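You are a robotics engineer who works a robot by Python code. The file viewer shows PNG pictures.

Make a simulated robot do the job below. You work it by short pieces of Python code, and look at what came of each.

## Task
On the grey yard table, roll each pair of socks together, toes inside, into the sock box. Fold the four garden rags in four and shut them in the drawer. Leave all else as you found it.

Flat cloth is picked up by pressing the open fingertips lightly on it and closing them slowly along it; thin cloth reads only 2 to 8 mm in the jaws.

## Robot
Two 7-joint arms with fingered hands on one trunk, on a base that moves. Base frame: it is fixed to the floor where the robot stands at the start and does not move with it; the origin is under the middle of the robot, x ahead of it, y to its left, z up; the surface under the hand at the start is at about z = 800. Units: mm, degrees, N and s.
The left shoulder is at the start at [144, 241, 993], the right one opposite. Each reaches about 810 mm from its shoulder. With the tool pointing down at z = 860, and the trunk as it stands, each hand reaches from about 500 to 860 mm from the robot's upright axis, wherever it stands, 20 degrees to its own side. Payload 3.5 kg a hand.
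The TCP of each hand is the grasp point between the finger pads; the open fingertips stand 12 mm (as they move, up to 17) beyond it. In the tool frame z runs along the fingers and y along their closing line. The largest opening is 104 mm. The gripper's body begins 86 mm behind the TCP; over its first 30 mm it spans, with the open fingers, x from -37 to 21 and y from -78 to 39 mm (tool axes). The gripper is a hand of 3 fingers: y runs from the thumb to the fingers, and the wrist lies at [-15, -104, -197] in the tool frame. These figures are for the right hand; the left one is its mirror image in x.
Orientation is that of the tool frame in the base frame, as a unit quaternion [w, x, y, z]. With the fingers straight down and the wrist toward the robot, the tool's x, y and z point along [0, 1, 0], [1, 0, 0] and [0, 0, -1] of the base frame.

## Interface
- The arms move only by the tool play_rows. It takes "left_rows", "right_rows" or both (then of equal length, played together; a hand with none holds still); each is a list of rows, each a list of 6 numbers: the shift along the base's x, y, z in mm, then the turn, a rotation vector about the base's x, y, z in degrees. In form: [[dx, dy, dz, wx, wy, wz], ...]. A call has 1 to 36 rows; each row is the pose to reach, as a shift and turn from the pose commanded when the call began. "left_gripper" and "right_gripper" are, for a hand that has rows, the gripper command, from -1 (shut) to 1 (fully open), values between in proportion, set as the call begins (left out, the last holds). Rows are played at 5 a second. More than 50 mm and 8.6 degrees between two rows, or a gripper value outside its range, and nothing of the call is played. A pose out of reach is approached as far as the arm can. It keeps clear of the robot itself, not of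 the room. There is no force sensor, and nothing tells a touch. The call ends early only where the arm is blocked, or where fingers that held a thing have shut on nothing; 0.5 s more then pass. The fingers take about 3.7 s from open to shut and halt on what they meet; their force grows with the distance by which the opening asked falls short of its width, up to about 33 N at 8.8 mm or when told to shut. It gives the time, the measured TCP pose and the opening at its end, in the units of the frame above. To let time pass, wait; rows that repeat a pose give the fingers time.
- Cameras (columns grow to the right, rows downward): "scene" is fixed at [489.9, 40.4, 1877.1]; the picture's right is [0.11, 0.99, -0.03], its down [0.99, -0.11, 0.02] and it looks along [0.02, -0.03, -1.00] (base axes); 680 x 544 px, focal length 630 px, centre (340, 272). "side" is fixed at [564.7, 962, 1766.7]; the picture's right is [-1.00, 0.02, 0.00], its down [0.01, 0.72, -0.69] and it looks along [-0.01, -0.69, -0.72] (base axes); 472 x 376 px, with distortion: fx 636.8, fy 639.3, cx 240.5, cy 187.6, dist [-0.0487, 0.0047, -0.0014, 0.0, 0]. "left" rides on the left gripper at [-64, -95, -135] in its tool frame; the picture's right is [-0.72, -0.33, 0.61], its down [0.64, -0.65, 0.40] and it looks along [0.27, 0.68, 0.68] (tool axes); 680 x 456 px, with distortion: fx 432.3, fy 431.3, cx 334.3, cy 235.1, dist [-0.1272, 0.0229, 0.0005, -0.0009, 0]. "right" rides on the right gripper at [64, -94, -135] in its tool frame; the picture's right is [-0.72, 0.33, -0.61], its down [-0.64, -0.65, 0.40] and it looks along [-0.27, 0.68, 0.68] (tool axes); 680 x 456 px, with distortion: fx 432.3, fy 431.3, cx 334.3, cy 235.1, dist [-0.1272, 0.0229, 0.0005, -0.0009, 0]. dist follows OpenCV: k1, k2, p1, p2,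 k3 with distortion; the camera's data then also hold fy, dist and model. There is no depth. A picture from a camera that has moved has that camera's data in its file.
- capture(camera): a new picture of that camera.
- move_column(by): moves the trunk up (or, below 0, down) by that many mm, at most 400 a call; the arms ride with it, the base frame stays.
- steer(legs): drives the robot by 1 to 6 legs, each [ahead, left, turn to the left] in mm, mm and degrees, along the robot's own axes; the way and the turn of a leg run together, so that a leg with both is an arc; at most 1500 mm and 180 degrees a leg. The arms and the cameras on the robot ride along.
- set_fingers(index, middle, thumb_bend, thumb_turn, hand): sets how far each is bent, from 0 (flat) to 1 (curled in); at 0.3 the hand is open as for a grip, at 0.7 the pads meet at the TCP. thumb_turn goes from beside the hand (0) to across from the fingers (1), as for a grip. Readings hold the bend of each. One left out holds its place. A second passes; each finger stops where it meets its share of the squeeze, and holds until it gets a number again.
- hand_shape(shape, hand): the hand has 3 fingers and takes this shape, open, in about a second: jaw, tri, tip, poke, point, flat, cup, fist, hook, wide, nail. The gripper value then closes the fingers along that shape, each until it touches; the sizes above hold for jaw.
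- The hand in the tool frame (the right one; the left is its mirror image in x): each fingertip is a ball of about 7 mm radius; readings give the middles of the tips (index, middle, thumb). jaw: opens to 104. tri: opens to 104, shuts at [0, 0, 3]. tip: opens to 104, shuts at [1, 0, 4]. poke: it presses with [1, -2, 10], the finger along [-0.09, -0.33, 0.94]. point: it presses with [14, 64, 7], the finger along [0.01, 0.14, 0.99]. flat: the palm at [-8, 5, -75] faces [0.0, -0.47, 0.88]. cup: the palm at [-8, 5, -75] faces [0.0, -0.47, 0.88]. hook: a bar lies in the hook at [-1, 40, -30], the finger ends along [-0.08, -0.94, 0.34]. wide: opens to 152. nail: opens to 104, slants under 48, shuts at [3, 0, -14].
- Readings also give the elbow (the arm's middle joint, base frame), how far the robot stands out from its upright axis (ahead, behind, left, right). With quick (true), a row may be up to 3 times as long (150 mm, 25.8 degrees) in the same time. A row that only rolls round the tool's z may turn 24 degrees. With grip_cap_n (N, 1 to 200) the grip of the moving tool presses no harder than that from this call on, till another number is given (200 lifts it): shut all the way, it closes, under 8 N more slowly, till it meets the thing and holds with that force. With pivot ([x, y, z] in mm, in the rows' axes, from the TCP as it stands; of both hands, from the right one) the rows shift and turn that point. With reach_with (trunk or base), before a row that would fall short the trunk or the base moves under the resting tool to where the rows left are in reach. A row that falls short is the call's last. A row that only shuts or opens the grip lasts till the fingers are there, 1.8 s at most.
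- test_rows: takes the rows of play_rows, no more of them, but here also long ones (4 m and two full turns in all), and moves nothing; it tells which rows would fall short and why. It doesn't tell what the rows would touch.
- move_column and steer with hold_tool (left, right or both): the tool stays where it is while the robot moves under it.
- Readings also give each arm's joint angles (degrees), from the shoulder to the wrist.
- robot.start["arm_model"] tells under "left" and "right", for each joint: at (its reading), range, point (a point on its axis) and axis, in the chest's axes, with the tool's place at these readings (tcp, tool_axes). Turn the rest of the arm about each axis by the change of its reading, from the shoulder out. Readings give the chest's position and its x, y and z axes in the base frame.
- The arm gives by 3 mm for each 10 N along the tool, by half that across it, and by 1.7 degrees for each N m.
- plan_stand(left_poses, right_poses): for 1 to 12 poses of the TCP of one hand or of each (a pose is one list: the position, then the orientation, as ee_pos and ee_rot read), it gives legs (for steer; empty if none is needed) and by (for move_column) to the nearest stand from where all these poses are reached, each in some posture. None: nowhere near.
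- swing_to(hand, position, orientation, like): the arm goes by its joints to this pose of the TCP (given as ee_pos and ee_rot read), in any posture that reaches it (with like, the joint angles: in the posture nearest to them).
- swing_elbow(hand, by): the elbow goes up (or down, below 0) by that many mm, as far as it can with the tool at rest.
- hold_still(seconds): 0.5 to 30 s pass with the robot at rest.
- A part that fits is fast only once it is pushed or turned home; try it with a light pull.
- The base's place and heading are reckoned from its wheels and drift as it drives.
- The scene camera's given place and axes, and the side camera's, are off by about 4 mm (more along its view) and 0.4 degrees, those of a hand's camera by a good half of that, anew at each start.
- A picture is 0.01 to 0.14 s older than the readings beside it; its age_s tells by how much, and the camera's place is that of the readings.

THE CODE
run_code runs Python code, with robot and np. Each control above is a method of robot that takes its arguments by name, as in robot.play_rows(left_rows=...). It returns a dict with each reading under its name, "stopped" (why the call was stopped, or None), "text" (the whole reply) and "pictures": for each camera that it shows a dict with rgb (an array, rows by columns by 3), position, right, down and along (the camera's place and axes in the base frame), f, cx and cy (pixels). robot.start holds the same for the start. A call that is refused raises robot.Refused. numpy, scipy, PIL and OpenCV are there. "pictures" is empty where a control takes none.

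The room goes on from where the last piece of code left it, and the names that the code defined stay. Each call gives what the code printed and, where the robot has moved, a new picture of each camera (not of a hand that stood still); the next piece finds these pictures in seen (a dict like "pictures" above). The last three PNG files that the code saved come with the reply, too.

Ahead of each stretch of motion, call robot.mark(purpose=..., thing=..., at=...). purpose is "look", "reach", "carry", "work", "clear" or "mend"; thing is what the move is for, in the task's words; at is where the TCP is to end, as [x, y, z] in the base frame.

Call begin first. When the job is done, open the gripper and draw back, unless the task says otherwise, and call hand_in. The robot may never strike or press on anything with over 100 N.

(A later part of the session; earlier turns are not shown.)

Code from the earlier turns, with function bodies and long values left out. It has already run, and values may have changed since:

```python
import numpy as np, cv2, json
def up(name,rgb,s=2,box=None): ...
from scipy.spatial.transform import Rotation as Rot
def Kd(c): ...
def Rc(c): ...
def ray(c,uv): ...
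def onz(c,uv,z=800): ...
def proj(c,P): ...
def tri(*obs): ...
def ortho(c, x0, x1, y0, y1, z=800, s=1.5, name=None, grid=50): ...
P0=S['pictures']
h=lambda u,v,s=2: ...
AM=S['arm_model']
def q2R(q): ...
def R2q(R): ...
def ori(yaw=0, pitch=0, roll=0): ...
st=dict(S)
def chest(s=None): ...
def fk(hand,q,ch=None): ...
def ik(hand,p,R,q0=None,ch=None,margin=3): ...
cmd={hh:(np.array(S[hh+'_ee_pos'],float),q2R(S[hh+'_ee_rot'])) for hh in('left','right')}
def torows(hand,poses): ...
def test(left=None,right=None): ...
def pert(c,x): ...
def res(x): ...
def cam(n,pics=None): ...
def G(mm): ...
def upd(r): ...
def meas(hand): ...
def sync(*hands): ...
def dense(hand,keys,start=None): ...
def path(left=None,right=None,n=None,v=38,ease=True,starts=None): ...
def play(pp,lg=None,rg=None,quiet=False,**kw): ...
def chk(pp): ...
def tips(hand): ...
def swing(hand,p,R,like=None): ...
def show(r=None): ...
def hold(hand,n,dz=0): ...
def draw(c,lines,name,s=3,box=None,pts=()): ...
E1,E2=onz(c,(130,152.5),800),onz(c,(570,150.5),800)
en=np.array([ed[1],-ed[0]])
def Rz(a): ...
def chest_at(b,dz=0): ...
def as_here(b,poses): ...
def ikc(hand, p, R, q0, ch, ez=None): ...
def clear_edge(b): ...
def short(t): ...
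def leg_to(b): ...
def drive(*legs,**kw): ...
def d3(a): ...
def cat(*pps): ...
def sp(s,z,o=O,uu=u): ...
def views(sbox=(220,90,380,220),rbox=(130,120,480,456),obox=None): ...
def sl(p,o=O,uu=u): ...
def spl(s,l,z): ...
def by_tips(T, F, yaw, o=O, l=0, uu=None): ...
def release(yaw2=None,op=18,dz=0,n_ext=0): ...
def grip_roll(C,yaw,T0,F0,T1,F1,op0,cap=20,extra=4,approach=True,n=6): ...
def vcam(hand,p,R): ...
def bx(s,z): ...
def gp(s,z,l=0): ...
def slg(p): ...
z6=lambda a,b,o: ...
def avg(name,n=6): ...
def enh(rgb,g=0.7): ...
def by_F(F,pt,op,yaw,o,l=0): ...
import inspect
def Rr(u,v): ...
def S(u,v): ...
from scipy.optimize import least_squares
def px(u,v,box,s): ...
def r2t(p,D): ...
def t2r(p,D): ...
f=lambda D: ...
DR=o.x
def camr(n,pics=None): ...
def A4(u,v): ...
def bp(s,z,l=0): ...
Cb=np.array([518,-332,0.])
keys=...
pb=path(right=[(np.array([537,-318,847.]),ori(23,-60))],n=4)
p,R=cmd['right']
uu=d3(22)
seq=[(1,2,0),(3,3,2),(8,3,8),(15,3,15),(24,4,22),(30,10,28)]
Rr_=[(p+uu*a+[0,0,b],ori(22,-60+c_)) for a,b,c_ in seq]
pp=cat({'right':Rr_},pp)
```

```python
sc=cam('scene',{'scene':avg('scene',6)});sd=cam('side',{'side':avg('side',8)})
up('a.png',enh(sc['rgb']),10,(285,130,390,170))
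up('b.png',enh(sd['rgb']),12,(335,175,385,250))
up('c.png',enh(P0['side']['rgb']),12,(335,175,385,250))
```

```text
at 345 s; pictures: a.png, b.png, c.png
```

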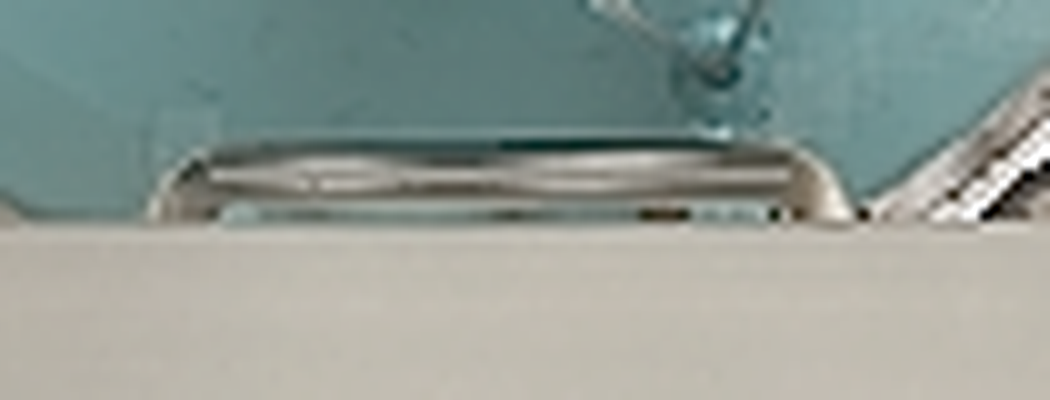

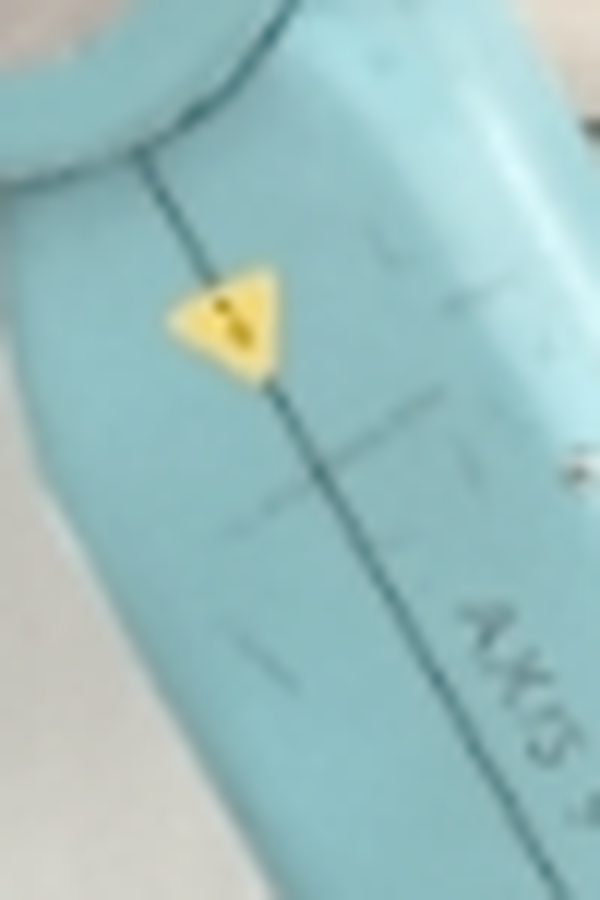

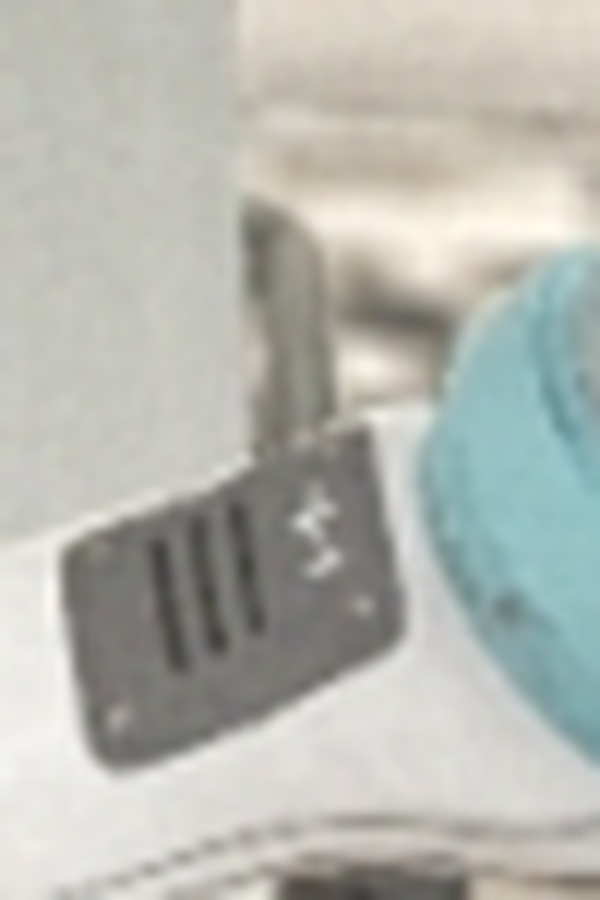

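```python
sd0=cam('side',P0)
for a,b in [((303.5,147.3),(358.7,194.5)),((366,147.3),(361,230))]: print(tri((sc,a),(sd0,b)))
print(en,E1,E2)
for h in('left','right'):
    print(h,[(j['range']) for j in robot.start['arm_model'][h]['joints']] if 'joints' in robot.start['arm_model'][h] else robot.start['arm_model'][h])
```

```text
(array([277.4, -33.1, 710.2]), [0.3, 0.3])
(array([291.2,  81.1, 720.3]), [0.6, 0.6])
[ 0.99411062 -0.10837007] [ 268.71497116 -324.54581011  800.        ] [349.76328223 418.93428385 800.        ]
left {'at': [-37.48, 86.6, 106.83, 126.95, 97.62, -99.5, 34.21], 'range': [[-66.0, 170.0], [-23.0, 147.0], [-147.0, 147.0], [2.0, 144.0], [-164.0, 164.0], [-115.0, 115.0], [-172.0, 172.0]], 'point': [[20.0, 173.5, 0.0], [20.0, 240.5, 0.0], [16.7, 330.8, -4.3], [19.2, 543.2, 12.6], [51.4, 517.7, 96.7], [108.7, 412.7, 243.5], [155.0, 412.7, 213.7]], 'axis': [[0.0, -1.0, 0.0], [0.7936, 0.0, -0.6085], [0.0361, -0.9982, 0.0471], [0.9355, 0.0172, -0.353], [-0.3027, 0.5547, -0.7751], [-0.3049, -0.8268, -0.4726], [-0.8407, 0.0004, 0.5415]], 'slides': [False, False, False, False, False, False, False], 'tcp': [274.9, 397.5, 94.5], 'tool_axes': [[0.0005, 1.0, 0.0], [0.9384, -0.0005, 0.3455], [0.3455, -0.0002, -0.9384]]}
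right {'at': [131.59, 25.27, -80.94, 112.9, -102.36, 97.38, -94.35], 'range': [[-66.0, 170.0], [-23.0, 147.0], [-147.0, 147.0], [2.0, 144.0], [-164.0, 164.0], [-115.0, 115.0], [-172.0, 172.0]], 'point': [[20.0, -173.5, 0.0], [20.0, -240.5, 0.0], [81.2, -279.1, 54.3], [230.0, -343.6, 192.5], [244.1, -256.8, 224.6], [231.1, -69.6, 249.7], [277.4, -69.6, 220.1]], 'axis': [[0.0, -1.0, 0.0], [0.6638, 0.0, -0.7479], [0.6764, -0.4268, 0.6003], [-0.7058, -0.1424, 0.694], [-0.0691, 0.9888, 0.1326], [-0.5376, 0.0751, -0.8398], [0.8423, 0.0013, -0.5391]], 'slides': [False, False, False, False, False, False, False], 'tcp': [397.6, -54.3, 101.2], 'tool_axes': [[-0.0016, 1.0, 0.0], [0.9374, 0.0015, 0.3482], [0.3482, 0.0006, -0.9374]]}
at 345 s; pictures: none, as the robot has not moved
```

```python
Hc=t2r([284,24,715.],DR);HY=-6.2-DR[2];print(Hc,HY)
def hpose(d,pitch,phi,dz=0):
    R=ori(HY,pitch)@Rot.from_euler('y',phi,degrees=True).as_matrix()
    return Hc-d3(HY)*d+[0,0,dz],R
print(hpose(0,45,20)[1][:,2],hpose(0,45,-20)[1][:,2])
rg=np.array(AM['right']['range'])
def marg(q): return float(np.min(np.minimum(q-rg[:,0],rg[:,1]-q)))
q00=np.array(st['right_joint angles'],float)
res=[]
for b in [(80,600,-5.3),(85,650,-5.3),(90,720,-5.3),(60,600,-25),(60,660,-25),(70,730,-25),(40,620,-45),(40,720,-45),(-60,560,-5.3),(-60,560,-25)]:
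    ch=chest_at(b)
    for pitch in(35,50):
        for phi in(0,-25):
            best=None
            for q0 in (q00,np.array([60,80,-60,100,100,-40,0.]),np.array([20,60,-20,100,60,-40,0.])):
                q=q0;es=[];qs=[]
                for d in(0,100,200,280):
                    q,e=ikc('right',*hpose(d,pitch,phi),q,ch);es.append(e);qs.append(q)
                sc_=max(es)*10-min(marg(q) for q in qs)
                if best is None or sc_<best[0]: best=(sc_,max(es),qs)
            if best[1]<3: print(b,pitch,phi,'marg',round(-best[0]),best[2][0].round(),best[2][-1].round())
```

```text
[284.95118981  27.8817804  715.        ] -5.242942293040861
[ 0.69293648  0.27987126 -0.66446302] [ 0.6304296  -0.40130713 -0.66446302]
(80, 600, -5.3) 35 0 marg 8 [ -57.   23.   58.  109.  156.  -39. -100.] [ -58.   11.   68.   65.  156.  -93. -115.]
(80, 600, -5.3) 35 -25 marg 2 [-64.  18.  48. 125.  32.  15.   4.] [-59.  -5.  67.  84. -17.  72.  47.]
(80, 600, -5.3) 50 0 marg 2 [ -45.   17.   56.  100.  162.  -52. -112.] [ -48.   16.   68.   47.  162. -109. -118.]
(80, 600, -5.3) 50 -25 marg 5 [-60.  19.  40. 116.  39.  36.  -2.] [-60.   3.  51.  71.   7.  85.  35.]
(85, 650, -5.3) 35 0 marg 4 [ -56.   30.   60.   97.  159.  -44. -101.] [ -56.   23.   65.   48.  160.  -98. -117.]
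(85, 650, -5.3) 35 -25 marg 4 [-61.  22.  53. 116.  12.  17.  28.] [-59.   5.  66.  74. -13.  73.  47.]
(85, 650, -5.3) 50 -25 marg 6 [-59.  25.  43. 107.  39.  38.   5.] [-60.  14.  47.  59.  15.  88.  34.]
(90, 720, -5.3) 35 -25 marg 2 [ -51.   27.   60.  100.  162.  -24. -121.] [ -53.   18.   72.   55.  162.  -79. -129.]
(90, 720, -5.3) 50 -25 marg 6 [-58.  35.  45.  91.  38.  44.  14.] [-56.  36.  17.  32.  47. 102.  34.]
(60, 600, -25) 35 0 marg 12 [  68.  107. -100.  119.   70.   32.    2.] [  56.  116. -135.   97.   51.   85.    8.]
(60, 600, -25) 35 -25 marg 10 [ 57. 103. -98. 133. 115.  53. -61.] [  40.  108. -137.  111.   76.   99.  -29.]
(60, 600, -25) 50 0 marg 7 [-50.  60.  31. 111.  35.  34.  22.] [-58.  28.  49.  86.  -6.  80.  55.]
(60, 600, -25) 50 -25 marg 6 [-51.  61.  20. 125.  87.  42. -49.] [-60.  14.  47. 101.   2.  63.  32.]
(60, 660, -25) 35 0 marg 20 [ 60. 104. -90. 105.  58.  35.  20.] [  46.  109. -127.   85.   58.   92.   15.]
(60, 660, -25) 35 -25 marg 17 [ 46. 104. -84. 122. 110.  47. -47.] [  41.  110. -130.  103.   78.   93.  -18.]
(60, 660, -25) 50 0 marg 9 [-45.  66.  30.  98.  31.  39.  33.] [-57.  40.  46.  73.   2.  83.  54.]
(60, 660, -25) 50 -25 marg 5 [-49.  63.  25. 115.  81.  37. -35.] [-61.  27.  45.  92.  13.  63.  29.]
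(70, 730, -25) 35 0 marg 15 [  94.  100. -114.   87.   31.   38.   47.] [  54.  102. -132.   63.   62.   97.   29.]
(70, 730, -25) 35 -25 marg 20 [ 38. 104. -74. 107.  99.  43. -28.] [  43.  108. -127.   87.   80.   91.   -4.]
(70, 730, -25) 50 0 marg 14 [-34.  73.  20.  79.  29.  50.  43.] [-52.  59.  28.  47.  20.  95.  50.]
(70, 730, -25) 50 -25 marg 4 [-45.  67.  27. 100.  68.  36. -14.] [-60.  41.  42.  76.  22.  68.  29.]
(40, 620, -45) 35 0 marg 29 [ 86.  74. -98. 108.  70.   8.   2.] [  77.  112. -109.  109.   24.   47.   35.]
(40, 620, -45) 35 -25 marg 14 [ 78.  71. -95. 122. -36. -37.  88.] [  45.  112.  -98.  125. -107.  -55.  151.]
(40, 620, -45) 50 0 marg 36 [ 62.  71. -78. 103.  58.  27.   7.] [ 35. 101. -87. 100.  49.  75.  13.]
(40, 620, -45) 50 -25 marg 21 [ 63.  69. -87. 116. 111.  44. -64.] [ 38. 102. -99. 115.  70.  76. -25.]
(40, 720, -45) 35 0 marg 25 [ 105.   65. -119.   83.   35.   25.   47.] [ 103.  101. -121.   86.   10.   54.   56.]
(40, 720, -45) 35 -25 marg 3 [ 70.  69. -77. 102. -41. -16.  96.] [  24.  108.  -70.  106. -108.  -55.  169.]
(40, 720, -45) 50 0 marg 37 [  91.   64. -110.   77.   51.   42.   30.] [  68.   92. -104.   75.   39.   75.   35.]
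(40, 720, -45) 50 -25 marg 41 [  83.   67. -104.   96.   99.   39.  -37.] [ 52.  98. -97.  97.  67.  68.  -6.]
(-60, 560, -5.3) 35 0 marg 6 [-53.  40.  48. 122. 150.  -8. -90.] [ -60.    1.   63.  105.  152.  -64. -107.]
(-60, 560, -5.3) 35 -25 marg 5 [-56.  45.  36. 135. -48. -32.  87.] [-60. -14.  59. 118. -24.  45.  50.]
(-60, 560, -5.3) 50 0 marg 6 [-56.  46.  37. 114.  48.  31.   9.] [-60.   6.  52.  94.  -7.  73.  54.]
(-60, 560, -5.3) 50 -25 marg 2 [-41.  27.  30. 127.  87.  21. -60.] [-61.  -8.  48. 108.   1.  57.  30.]
(-60, 560, -25) 35 0 marg 16 [ 48.  90. -68. 122. 119.  23. -45.] [  41.  117. -113.  122.   63.   68.   -7.]
(-60, 560, -25) 35 -25 marg 4 [ 46.  81. -69. 132. -36. -55.  89.] [  25.  108. -110.  134.  -95.  -88.  132.]
(-60, 560, -25) 50 0 marg 19 [ 40.  86. -69. 115.  91.  42. -24.] [  17.  102. -101.  112.   67.   96.  -14.]
(-60, 560, -25) 50 -25 marg 12 [  72.   78. -108.  125.  -61.  -69.  113.] [  37.   97. -124.  124. -101. -103.  136.]
at 345 s; pictures: none, as the robot has not moved
```

```python
print(clear_edge((50,665,-34)))
robot.mark(purpose='reach',thing='drawer handle',at=[285,28,715])
drive(leg_to((50,665,-34)))
sc=cam('scene',{'scene':avg('scene',4)});sd=cam('side',{'side':avg('side',6)})
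P=np.r_[tips('right'),tips('left')];print(P.round())
print(proj(sc,P).round(),proj(sd,P).round())
ortho(sc,320,760,-500,-180,835,2.4,'c.png');
up('b.png',enh(sd['rgb']),9,(170,20,300,100))
```

```text
324.66402087588864
t=349.0 stop=None base=[50.1, 675.8, -32.9] chest=[151.9, 607.5, 1003.1]
 left p=[ 722.2  781.9 1060.1] err=[0. 0. 0.] aerr=0.0 open=35.8 q=[131, 79, -62, 107, 77, -102, 37] elb=[516.0, 1006.0, 1038.0]
 right p=[358.4 170.4 940.1] err=[0. 0. 0.] aerr=0.0 open=22.4 q=[136, 72, -92, 121, 94, -67, 23] elb=[-21.0, 103.0, 1049.0]
[[ 377.  176.  937.]
 [ 376.  158.  938.]
 [ 340.  172.  936.]
 [ 745.  769. 1059.]
 [ 749.  785. 1060.]
 [ 698.  789. 1053.]]
[[438. 172.]
 [427. 172.]
 [433. 147.]
 [947. 395.]
 [961. 396.]
 [956. 355.]] [[337. 193.]
 [337. 186.]
 [357. 191.]
 [ 61. 534.]
 [ 55. 551.]
 [106. 557.]]
at 349 s; pictures: scene, right, left, side, c.png, b.png
```

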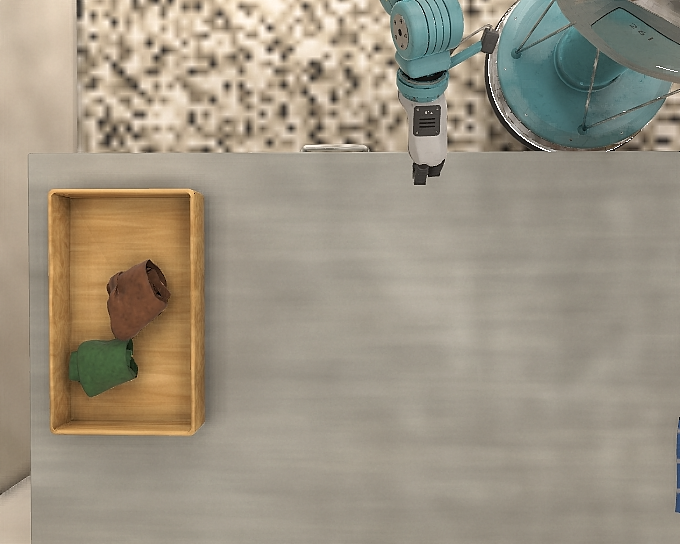

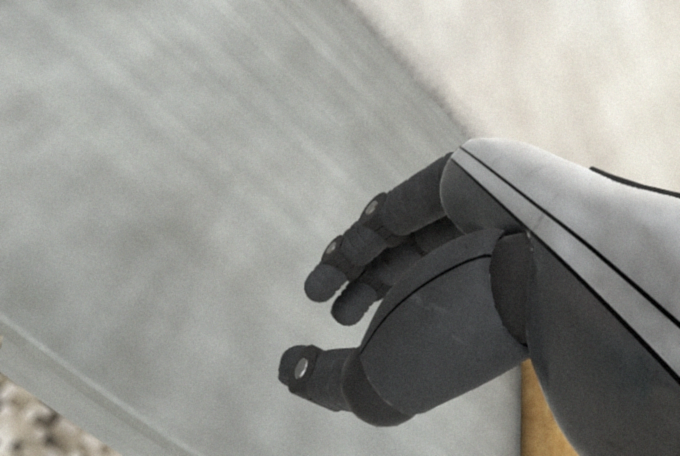

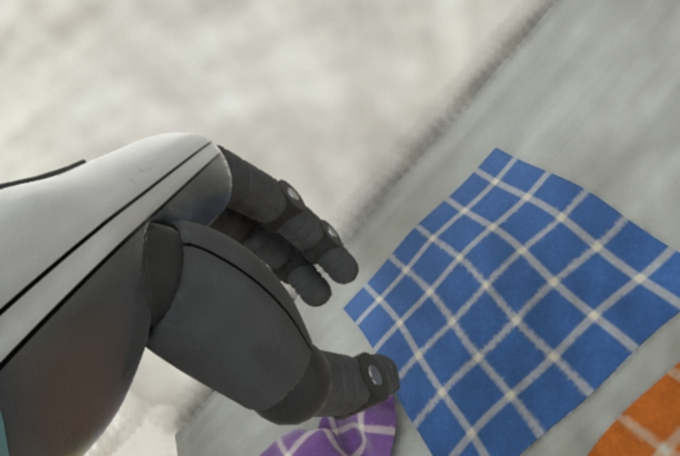

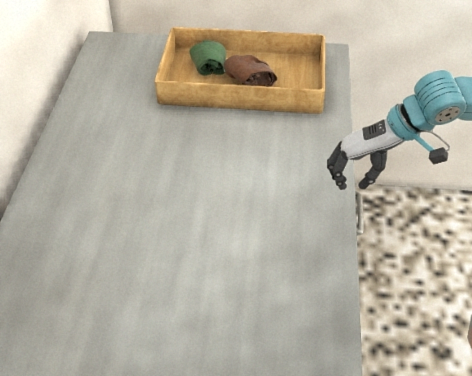

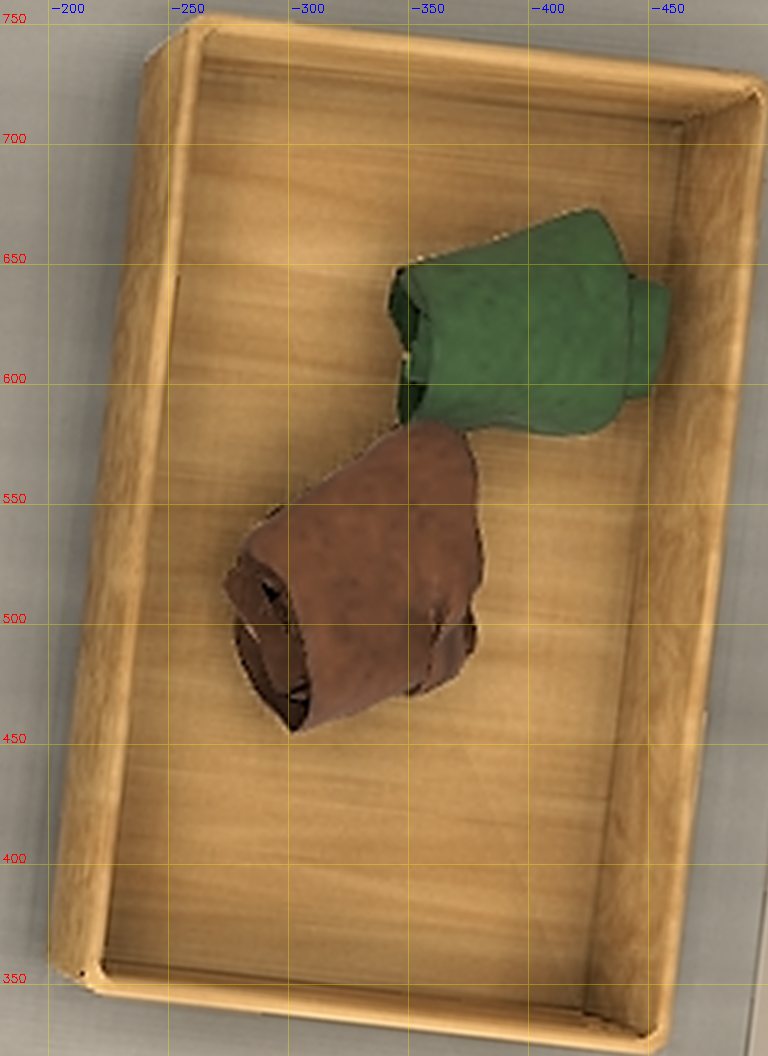

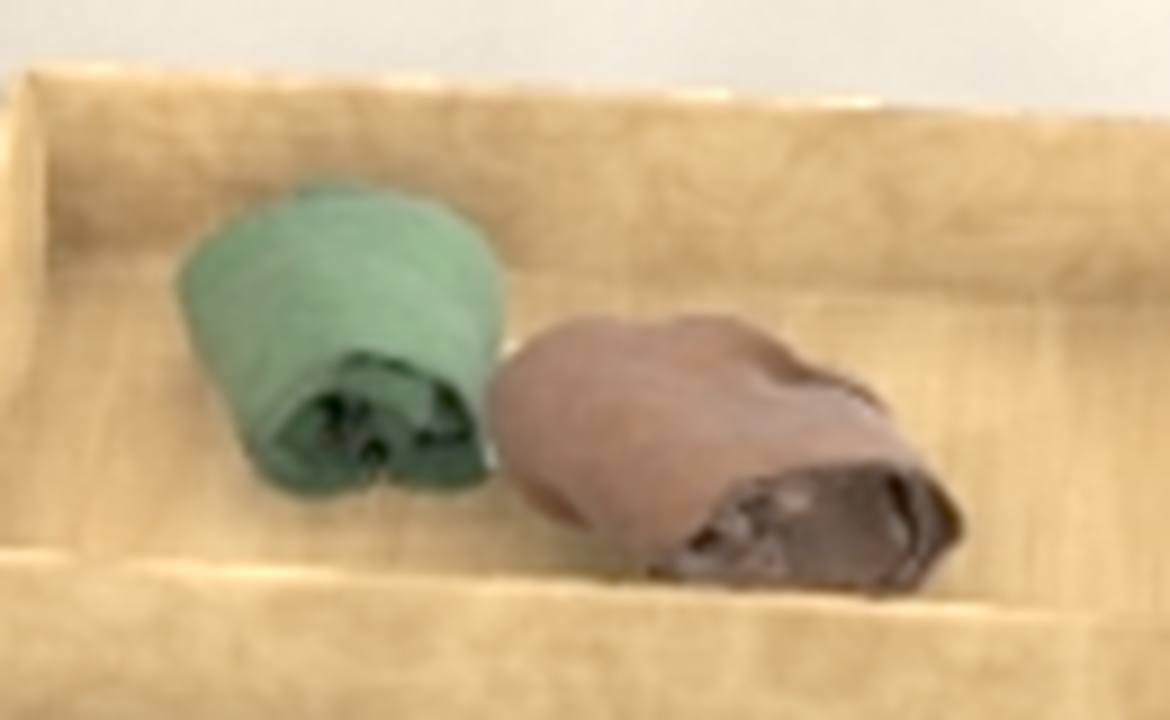

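```python
draw(sd,[],'a.png',10,(315,135,395,240),pts=P[:3])
draw(sc,[],'b.png',10,(395,130,470,200),pts=P[:3])
LV3=avg('left',4)
up('c.png',enh(sc['rgb']),8,(640,400,680,530))
print(onz(LV3,(496.5,147.5),801),onz(LV3,(344,308),801),onz(sc,(676,512),801))
```

```text
[977.64737467 562.59129316 801.        ] [1012.66605219  841.14850378  801.        ] [978.09260432 534.02070694 801.        ]
at 349 s; pictures: a.png, b.png, c.png
```

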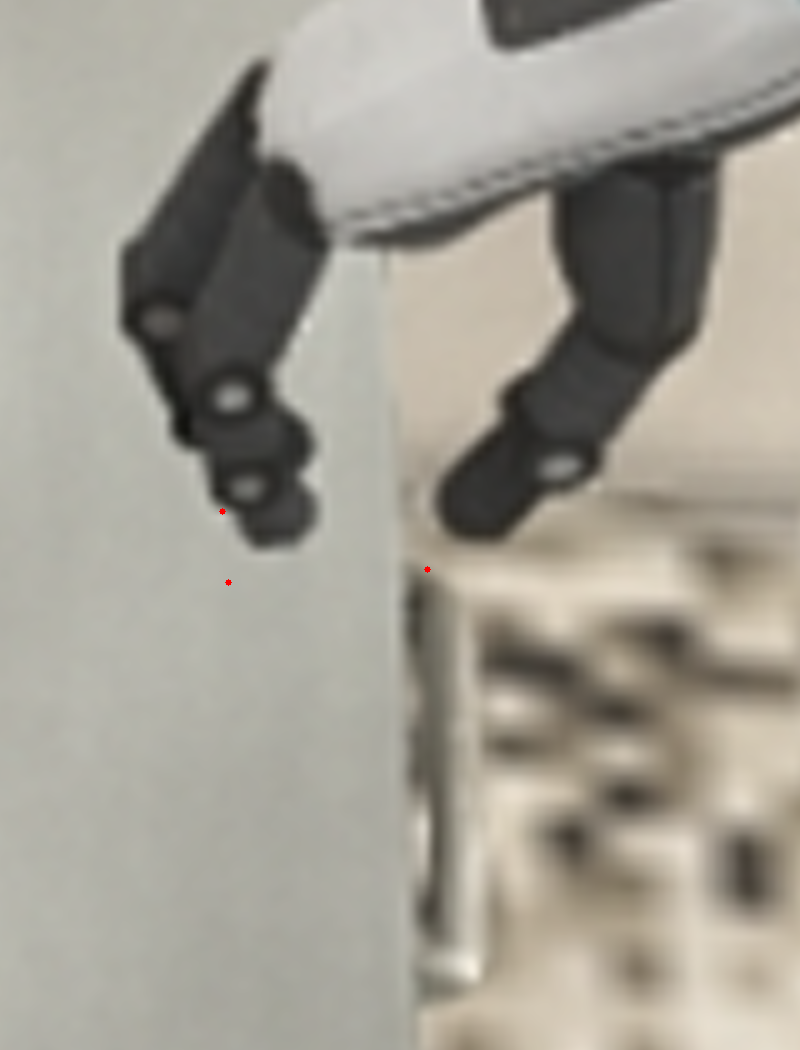

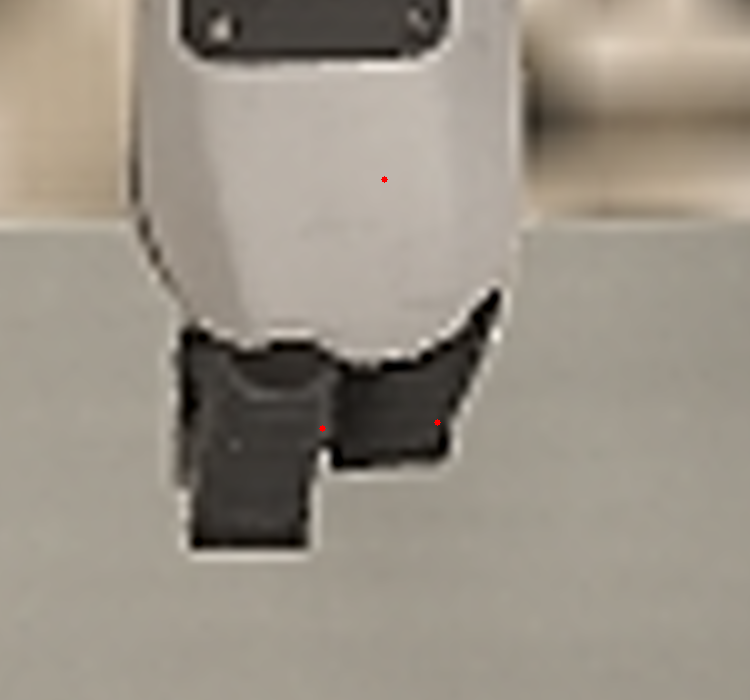

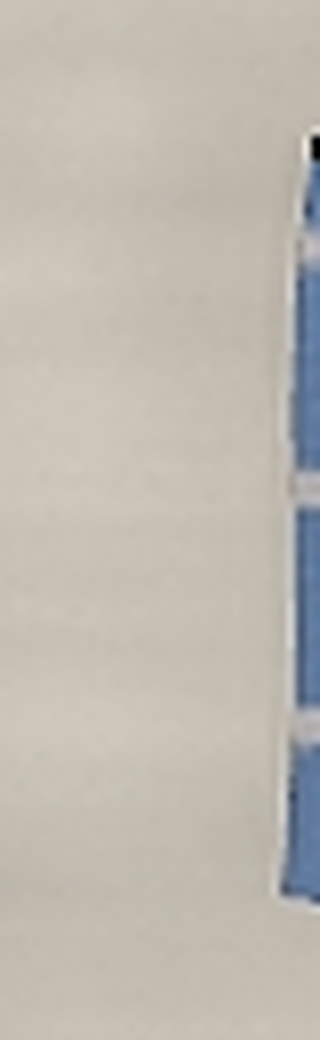

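```python
TR=tips('right');bx_=(315,135)
obs=[(sd,TR[2],px(477,500,bx_,10)),(sd,TR[0],px(280,512,bx_,10)),(sd,TR[1],px(278,445,bx_,10)),
     (sc,onz(LV3,(496.5,147.5),801),px(282,895,(640,400),8))]
o=least_squares(f,[0,0,0]);print(o.x,f(o.x).round(1));DR=o.x
Hc=t2r([284,24,715.],DR);HY=-6.2-DR[2];print(Hc,HY)
print('true base',r2t([*st['robot x, y, heading'][:2],0],DR))
for pitch,phi in[(40,0),(45,-12),(50,-20)]:
    pre=hpose(85,pitch,phi,45)
    pp=path(right=[(np.array([290,130,935.]),ori(-8,14)),(np.array([205,75,860.]),hpose(0,32,phi)[1]),pre,hpose(0,pitch,phi),hpose(140,pitch,phi),hpose(290,pitch,phi)])
    print(pitch,phi,chk(pp))
print(proj(vcam('right',*hpose(85,45,-12,45)),np.array([Hc,Hc+[20,200,0],Hc+[0,-200,0],Hc+[30,0,60],Hc+[30,0,-60]])).round())
```

```text
[-15.21883869  -7.56979577  -1.37624066] [-0.1  0.5 -0.2  0.3 -0.4 -0.  -0.5 -0.7]
[298.37429323  38.74721371 715.        ] -4.823759339160181
true base [ 51.09781761 666.83197699   0.        ]
40 0 True
45 -12 True
50 -20 True
[[223. 303.]
 [-65.   7.]
 [390. 448.]
 [289. 221.]
 [148. 339.]]
at 349 s; pictures: scene, side
```

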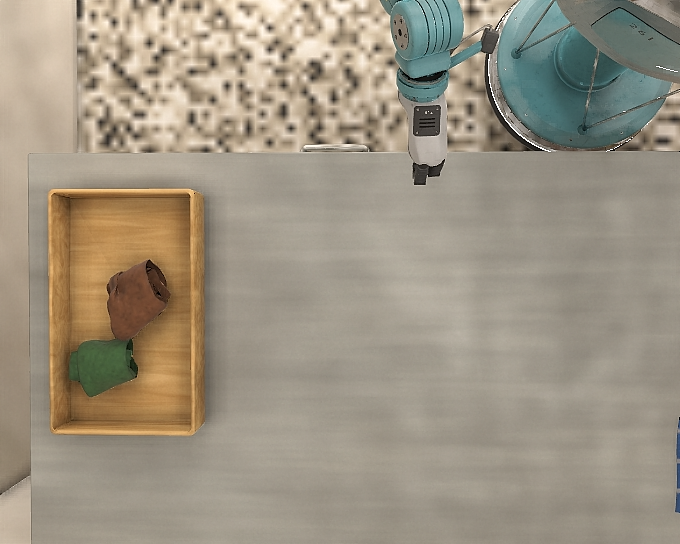

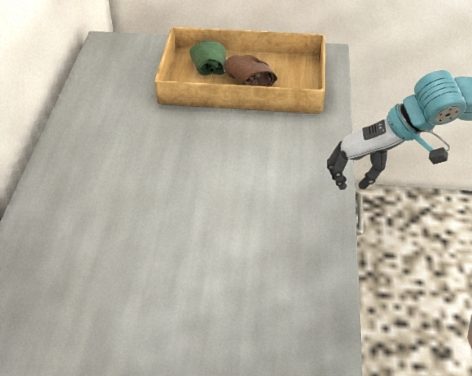

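```python
pitch,phi=46,-6
pre=hpose(80,pitch,phi,42)
pp=path(right=[(np.array([290,130,935.]),ori(-8,14)),(np.array([215,75,860.]),hpose(0,32,phi)[1]),pre])
if chk(pp): play(pp,rg=30)
RV1=avg('right',4);up('a.png',enh(RV1['rgb']),2)
```

```text
t=352.3 stop=None base=[50.2, 676.2, -32.9] chest=[151.6, 608.3, 1003.8]
 left p=[ 722.2  782.6 1060.2] err=[0.  0.7 0.1] aerr=0.0 open=35.8 q=[132, 79, -62, 107, 77, -102, 37] elb=[515.0, 1006.9, 1039.0]
 right p=[217.9  45.3 757.1] err=[-0.8 -0.2  0.1] aerr=0.2 open=31.1 q=[157, 136, -141, 112, 133, -33, -83] elb=[-186.0, 273.0, 833.0]
at 352 s; pictures: scene, right, side, a.png
```

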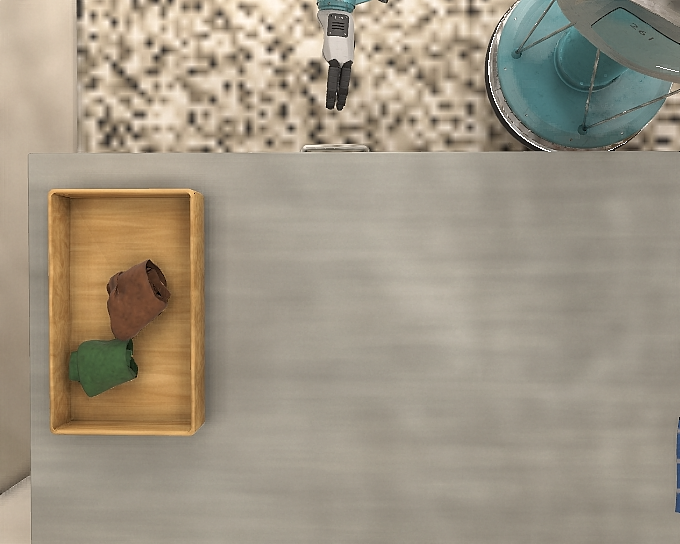

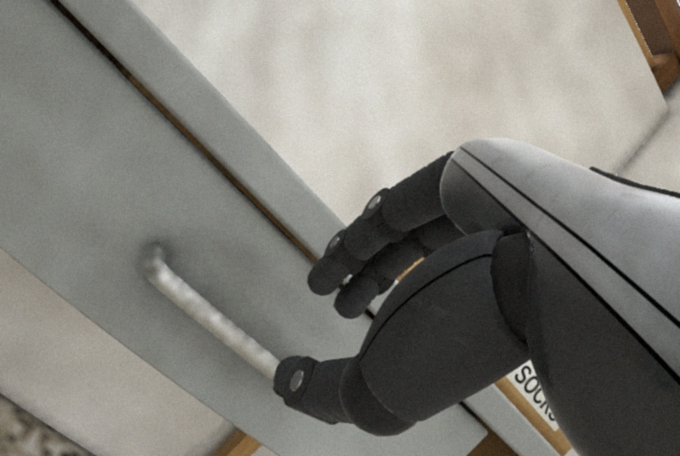

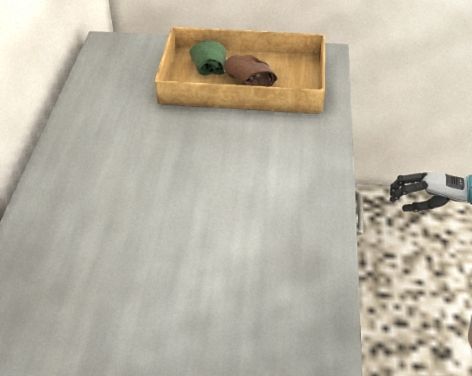

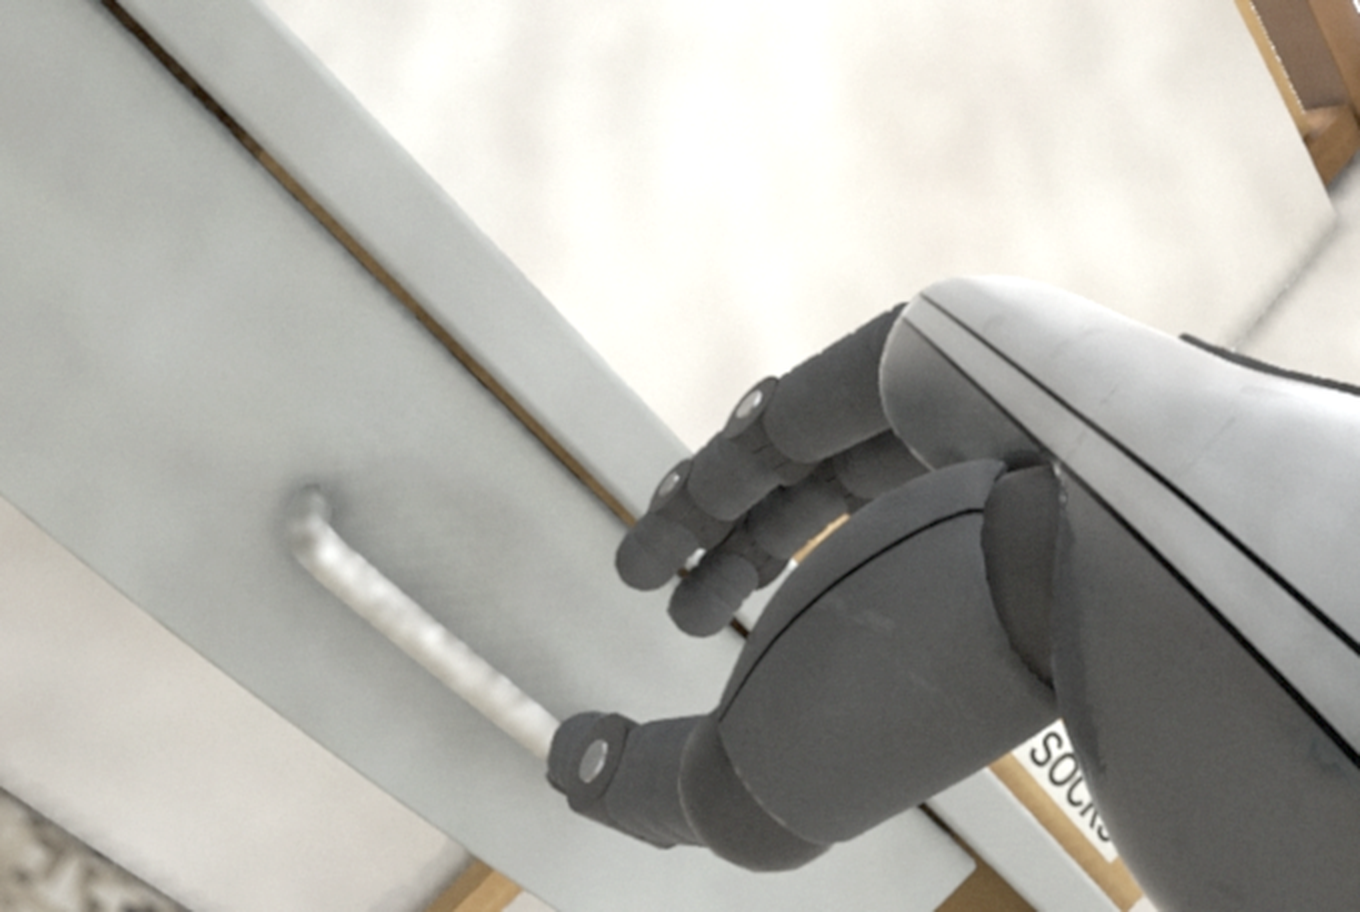

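```python
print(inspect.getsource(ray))
un=d3(HY);vn=d3(HY+90);Eo=t2r(E1,DR)
def onp(c,uv,s):
    o_,d_=np.array(c['position']),ray(c,uv)
    if isinstance(d_,tuple): d_=d_[1]
    t=((Eo-o_)@un+s)/(d_@un);p=o_+t*d_;return np.round([(p-Eo)@un,(p-Hc)@vn,p[2]],1)
h2=lambda u,v:px(u,v,(0,0),2)
print('Hc s',(Hc-Eo)@un)
for nm,uv in[('top edge',(255,0)),('top edge',(690,450)),('gap',(110,0)),('gap',(630,520)),('bottom',(0,492)),('bottom',(540,900)),('right end',(975,863)),('post',(313,500))]:
    print(nm,[onp(RV1,h2(*uv),s) for s in(0,10,20)])
for uv in[(315,545),(430,640),(550,738)]: print('bar',[onp(RV1,h2(*uv),s) for s in(-30,-22,-14)])
scr=camr('scene',{'scene':avg('scene',4)});sdr=camr('side',{'side':avg('side',6)})
for tt in (tri((RV1,h2(315,545)),(scr,(366,147.3))),tri((RV1,h2(315,545)),(sdr,(360.8,231)))):
    p=tt[0];print((p-Eo)@un,(p-Hc)@vn,p[2],tt[1])
```

```text
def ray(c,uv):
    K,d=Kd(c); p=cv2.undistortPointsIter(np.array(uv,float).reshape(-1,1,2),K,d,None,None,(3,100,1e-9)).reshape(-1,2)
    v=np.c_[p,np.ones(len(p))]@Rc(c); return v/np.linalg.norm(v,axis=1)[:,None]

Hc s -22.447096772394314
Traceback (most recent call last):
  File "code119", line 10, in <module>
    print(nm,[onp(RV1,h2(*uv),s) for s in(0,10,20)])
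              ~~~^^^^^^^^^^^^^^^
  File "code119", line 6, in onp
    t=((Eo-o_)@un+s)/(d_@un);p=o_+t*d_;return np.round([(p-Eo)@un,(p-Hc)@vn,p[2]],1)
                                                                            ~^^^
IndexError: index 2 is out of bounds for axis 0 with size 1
at 352 s; pictures: none, as the robot has not moved
```

```python
def onp(c,uv,s):
    o_,d_=np.array(c['position']),ray(c,uv)[0]
    t=((Eo-o_)@un+s)/(d_@un);p=o_+t*d_;return np.round([(p-Eo)@un,(p-Hc)@vn,p[2]],1).tolist()
for nm,uv in[('top edge',(255,0)),('top edge',(690,450)),('gap',(110,0)),('gap',(630,520)),('bottom',(0,492)),('bottom',(540,900)),('right end',(975,863)),('post',(313,500))]:
    print(nm,[onp(RV1,h2(*uv),s) for s in(0,10,20)])
for uv in[(315,545),(430,640),(550,738)]: print('bar',[onp(RV1,h2(*uv),s) for s in(-30,-22,-14)])
scr=camr('scene',{'scene':avg('scene',4)});sdr=camr('side',{'side':avg('side',6)})
for tt in (tri((RV1,h2(315,545)),(scr,(366,147.3))),tri((RV1,h2(315,545)),(sdr,(360.8,231)))):
    p=tt[0];print((p-Eo)@un,(p-Hc)@vn,p[2],tt[1])
```

```text
top edge [[0.0, 163.7, 798.2], [10.0, 167.0, 799.0], [20.0, 170.3, 799.7]]
top edge [[0.0, -16.8, 799.9], [10.0, -20.4, 800.7], [20.0, -24.0, 801.6]]
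gap [[-0.0, 189.1, 770.3], [10.0, 193.4, 770.0], [20.0, 197.7, 769.6]]
gap [[-0.0, -19.4, 770.2], [10.0, -23.1, 769.9], [20.0, -26.8, 769.6]]
bottom [[0.0, 120.5, 649.2], [10.0, 122.2, 644.3], [20.0, 123.8, 639.4]]
bottom [[-0.0, -98.9, 649.6], [10.0, -105.6, 644.7], [20.0, -112.3, 639.8]]
right end [[-0.0, -241.2, 768.4], [10.0, -253.3, 768.0], [20.0, -265.4, 767.6]]
post [[-0.0, 55.5, 708.1], [10.0, 54.7, 705.5], [20.0, 53.9, 702.8]]
bar [[-30.0, 49.3, 707.4], [-22.0, 48.3, 704.9], [-14.0, 47.4, 702.5]]
bar [[-30.0, 8.0, 707.8], [-22.0, 5.7, 705.3], [-14.0, 3.3, 702.9]]
bar [[-30.0, -40.0, 707.8], [-22.0, -44.0, 705.4], [-14.0, -48.0, 702.9]]
-23.802135191658984 53.22736706394258 705.6 [4.6, 4.6]
-23.987963839770856 48.29426786429729 705.8 [0.4, 0.4]
at 352 s; pictures: none, as the robot has not moved
```

```python
Hc0=Hc.copy();Hc=Hc0+un*(-23.5+22.45)+vn*(-5);Hc[2]=706
Rh=hpose(0,pitch,phi)[1];zt=Rh[:,2]
def hp(d): return (Hc+zt*4-un*d,Rh)
robot.mark(purpose='reach',thing='drawer handle',at=[float(x) for x in hp(0)[0].round()])
pp=path(right=[(Hc-zt*32,Rh),hp(0)],n=7)
pull=path(right=[hp(290)],starts={'right':hp(0)})
if chk(cat(pp,pull)):
    r=play(pp,quiet=True)
    print(np.round((tips('right')-Hc)@np.c_[un,vn,[0,0,1]],1),(meas('right')[0]-cmd['right'][0]).round(1))
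    if not r['stopped']:
        play({'right':hold('right',1)},rg=0,grip_cap_n=30)
        print(np.round((tips('right')-Hc)@np.c_[un,vn,[0,0,1]],1))
up('a.png',enh(avg('right',2)['rgb']),2.5,(120,180,480,456))
```

```text
right hand would fall short: row 3, 4, 5, 6, 7, 8, 9 (row 3: joint 1, 3 at its end (1 is at the shoulder); short by 10.0 mm and 0.0 degrees; another posture of the arm reaches the last pose; with reach_with the robot looks for a place from which the rows are in reach)
right fingertips at the last pose, as now bent (base frame): [[30.0, 61.0, 716.0], [27.0, 45.0, 717.0], [-3.0, 58.0, 685.0]]
at 352 s; pictures: scene, side, a.png
```

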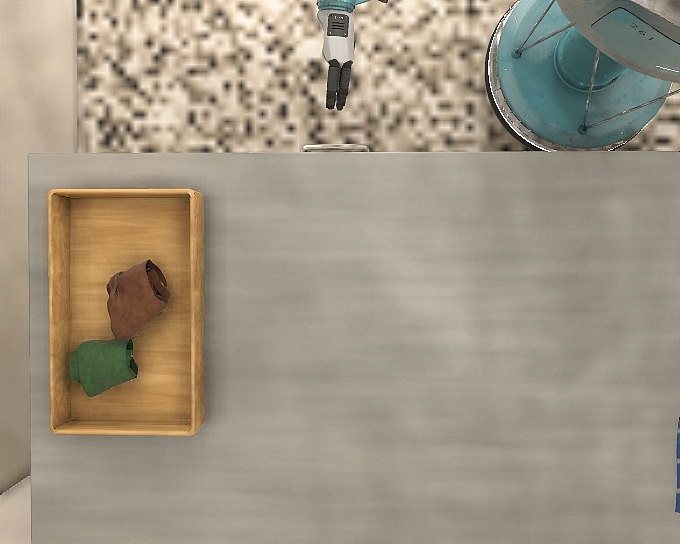

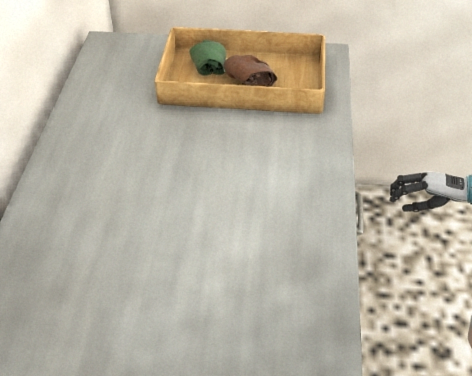

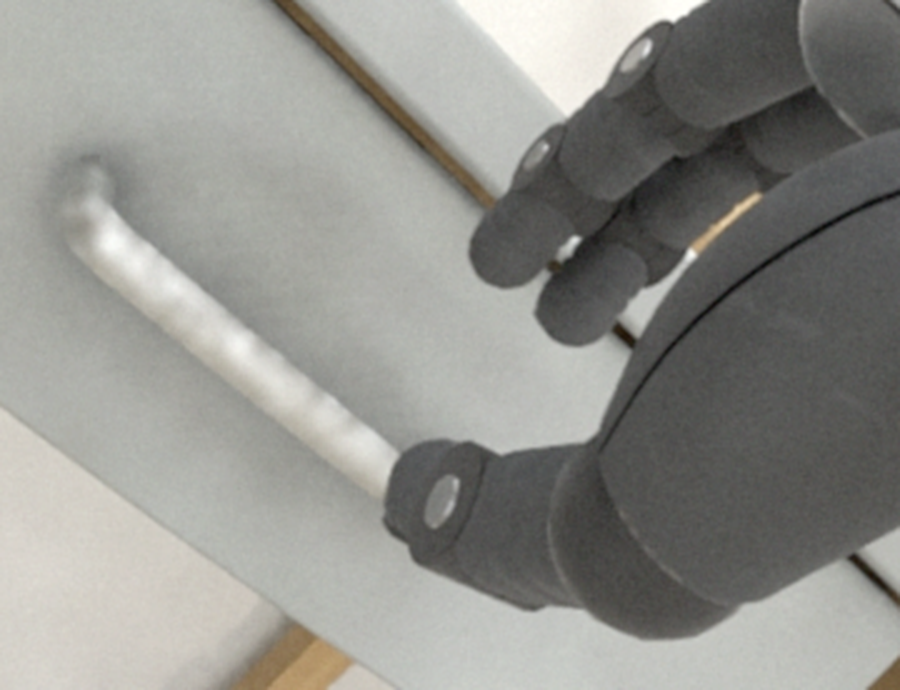

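```python
p,R=cmd['right'];ch=chest();q=np.array(st['right_joint angles'],float)
def elbow_scan(hand,p,R,q,ch,step=8,n=14):
    out=[]
    for sgn in(1,-1):
        qq=q.copy();prev=None
        for i in range(n):
            J=np.zeros((6,7));a,b,_=fk(hand,qq,ch)
            for k in range(7):
                d=qq.copy();d[k]+=.01;a2,b2,_=fk(hand,d,ch);J[:,k]=np.r_[a2-a,cv2.Rodrigues(b2@b.T)[0].ravel()*200]/.01
            nv=np.linalg.svd(J)[2][-1]
            if prev is None: nv*=sgn*np.sign(nv[0])
            elif nv@prev<0: nv=-nv
            prev=nv;q1=qq+nv*step*2
            r=least_squares(lambda x:np.r_[fk(hand,x,ch)[0]-p,cv2.Rodrigues(fk(hand,x,ch)[1]@R.T)[0].ravel()*200,(x-q1)*.003],q1);qq=r.x
            if marg(qq)<-3: break
            out.append((sgn*(i+1),qq.copy(),fk(hand,qq,ch)[2][3]))
    return sorted(out,key=lambda t:t[0])
for i,qq,e in elbow_scan('right',p,R,q,ch,n=20): print(i,qq.round(),e.round(),round(marg(qq)))
```

```text
-3 [ 143.  124. -141.  112.  166.  -25. -110.] [-202.  242.  893.] -2
-2 [ 148.  128. -141.  112.  155.  -26. -101.] [-200.  251.  876.] 6
-1 [ 152.  131. -141.  112.  143.  -29.  -91.] [-195.  262.  856.] 6
1 [ 163.  141. -140.  112.  122.  -39.  -75.] [-172.  286.  807.] 6
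2 [ 169.  146. -138.  112.  113.  -46.  -70.] [-150.  299.  779.] 1
at 352 s; pictures: none, as the robot has not moved
```

```python
def hp2(d,pt,ph,l=0):
    R=hpose(0,pt,ph)[1];return (Hc+R[:,2]*4-un*d+vn*l,R)
for pt in(32,40,46,54):
    for ph in(10,0,-12,-24):
        a=hp2(0,pt,ph,12)
        pp=cat(path(right=[(a[0]-a[1][:,2]*36,a[1]),a],n=7),path(right=[hp2(290,pt,ph,12)],starts={'right':a}))
        t=test(right=pp['right']);print(pt,ph,'OK' if 'fall short' not in t else t[28:130])
for q0 in([70,100,-100,110,55,30,10],[110,110,-130,112,20,25,40],[135,120,-140,112,-10,25,65]):
    qq,e=ikc('right',p,R,np.array(q0,float),ch);print(qq.round(),e,fk('right',qq,ch)[2][3].round())
    tr=np.array([fk('right',q+(qq-q)*t,ch)[0] for t in np.linspace(0,1,9)]);print((tr-p).round().tolist())
```

```text
32 10  row 4, 5, 6, 7, 8, 9 (row 4: joint 3, 5 at its end (1 is at the shoulder); short by 10.0 mm and 2.0 d
32 0  row 5, 6, 7, 8, 9 (row 5: joint 3, 5 at its end (1 is at the shoulder); short by 13.0 mm and 1.0 degr
32 -12 OK
32 -24 OK
40 10  row 3, 4, 5, 6, 7, 8, 9, 10 (row 3: joint 1, 3 at its end (1 is at the shoulder); short by 10.0 mm an
40 0  row 3, 4, 5, 6, 7, 8, 9 (row 3: joint 1, 3 at its end (1 is at the shoulder); short by 10.0 mm and 1.
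40 -12  row 3, 4, 5, 6, 7, 8, 9 (row 3: joint 1, 3 at its end (1 is at the shoulder); short by 5.0 mm and 1.0
40 -24  row 3, 4, 5, 6, 7, 8, 9, 10, 14, 15, 16, 17 (row 3: joint 1, 2, 3 at its end (1 is at the shoulder); 
46 10  row 3, 4, 5, 6, 7, 8, 9, 10 (row 3: joint 1, 3 at its end (1 is at the shoulder); short by 13.0 mm an
46 0  row 3, 4, 5, 6, 7, 8, 9 (row 3: joint 1, 3 at its end (1 is at the shoulder); short by 11.0 mm and 1.
46 -12  row 3, 4, 5, 6, 7, 8, 9 (row 3: joint 1, 2, 3 at its end (1 is at the shoulder); short by 6.0 mm and 
46 -24  row 3, 4, 5, 6, 7, 8, 9, 10, 13, 14, 15, 16, 17 (row 3: joint 2, 3 at its end (1 is at the shoulder);
54 10  row 3, 4, 5, 6, 7, 8, 9, 10 (row 3: joint 1, 3 at its end (1 is at the shoulder); short by 12.0 mm an
54 0  row 3, 4, 5, 6, 7, 8, 9 (row 3: joint 1, 3 at its end (1 is at the shoulder); short by 14.0 mm and 2.
54 -12  row 3, 4, 5, 6, 7, 8, 9, 10, 14, 15, 16, 17 (row 3: joint 1, 2, 3 at its end (1 is at the shoulder); 
54 -24  row 3, 4, 5, 6, 7, 8, 9, 10, 11, 12, 13, 14, 15, 16, 17 (row 3: joint 2, 3 at its end (1 is at the sh
[ 68. 104. -96. 112.  62.  42.   8.] 0.00014114245478235525 [-157.  165. 1026.]
[[-1.0, -0.0, 0.0], [-47.0, -38.0, -24.0], [-84.0, -71.0, -29.0], [-105.0, -97.0, -21.0], [-105.0, -112.0, -6.0], [-87.0, -111.0, 6.0], [-58.0, -93.0, 11.0], [-25.0, -55.0, 8.0], [0.0, -0.0, -0.0]]
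[ 102.  108. -122.  112.   47.   33.   19.] 0.00021212368358026538 [-182.  187.  991.]
[[-1.0, -0.0, 0.0], [-29.0, -30.0, -25.0], [-54.0, -58.0, -36.0], [-69.0, -80.0, -34.0], [-72.0, -93.0, -24.0], [-62.0, -94.0, -12.0], [-42.0, -79.0, -2.0], [-19.0, -48.0, 2.0], [0.0, -0.0, 0.0]]
[ 114.  111. -129.  112.   38.   30.   26.] 0.006118244854729544 [-190.  197.  973.]
[[-1.0, -0.0, 0.0], [-24.0, -28.0, -26.0], [-45.0, -54.0, -37.0], [-59.0, -76.0, -37.0], [-61.0, -89.0, -27.0], [-53.0, -90.0, -14.0], [-36.0, -76.0, -3.0], [-16.0, -46.0, 2.0], [0.0, -0.0, -0.0]]
at 352 s; pictures: scene, side
```

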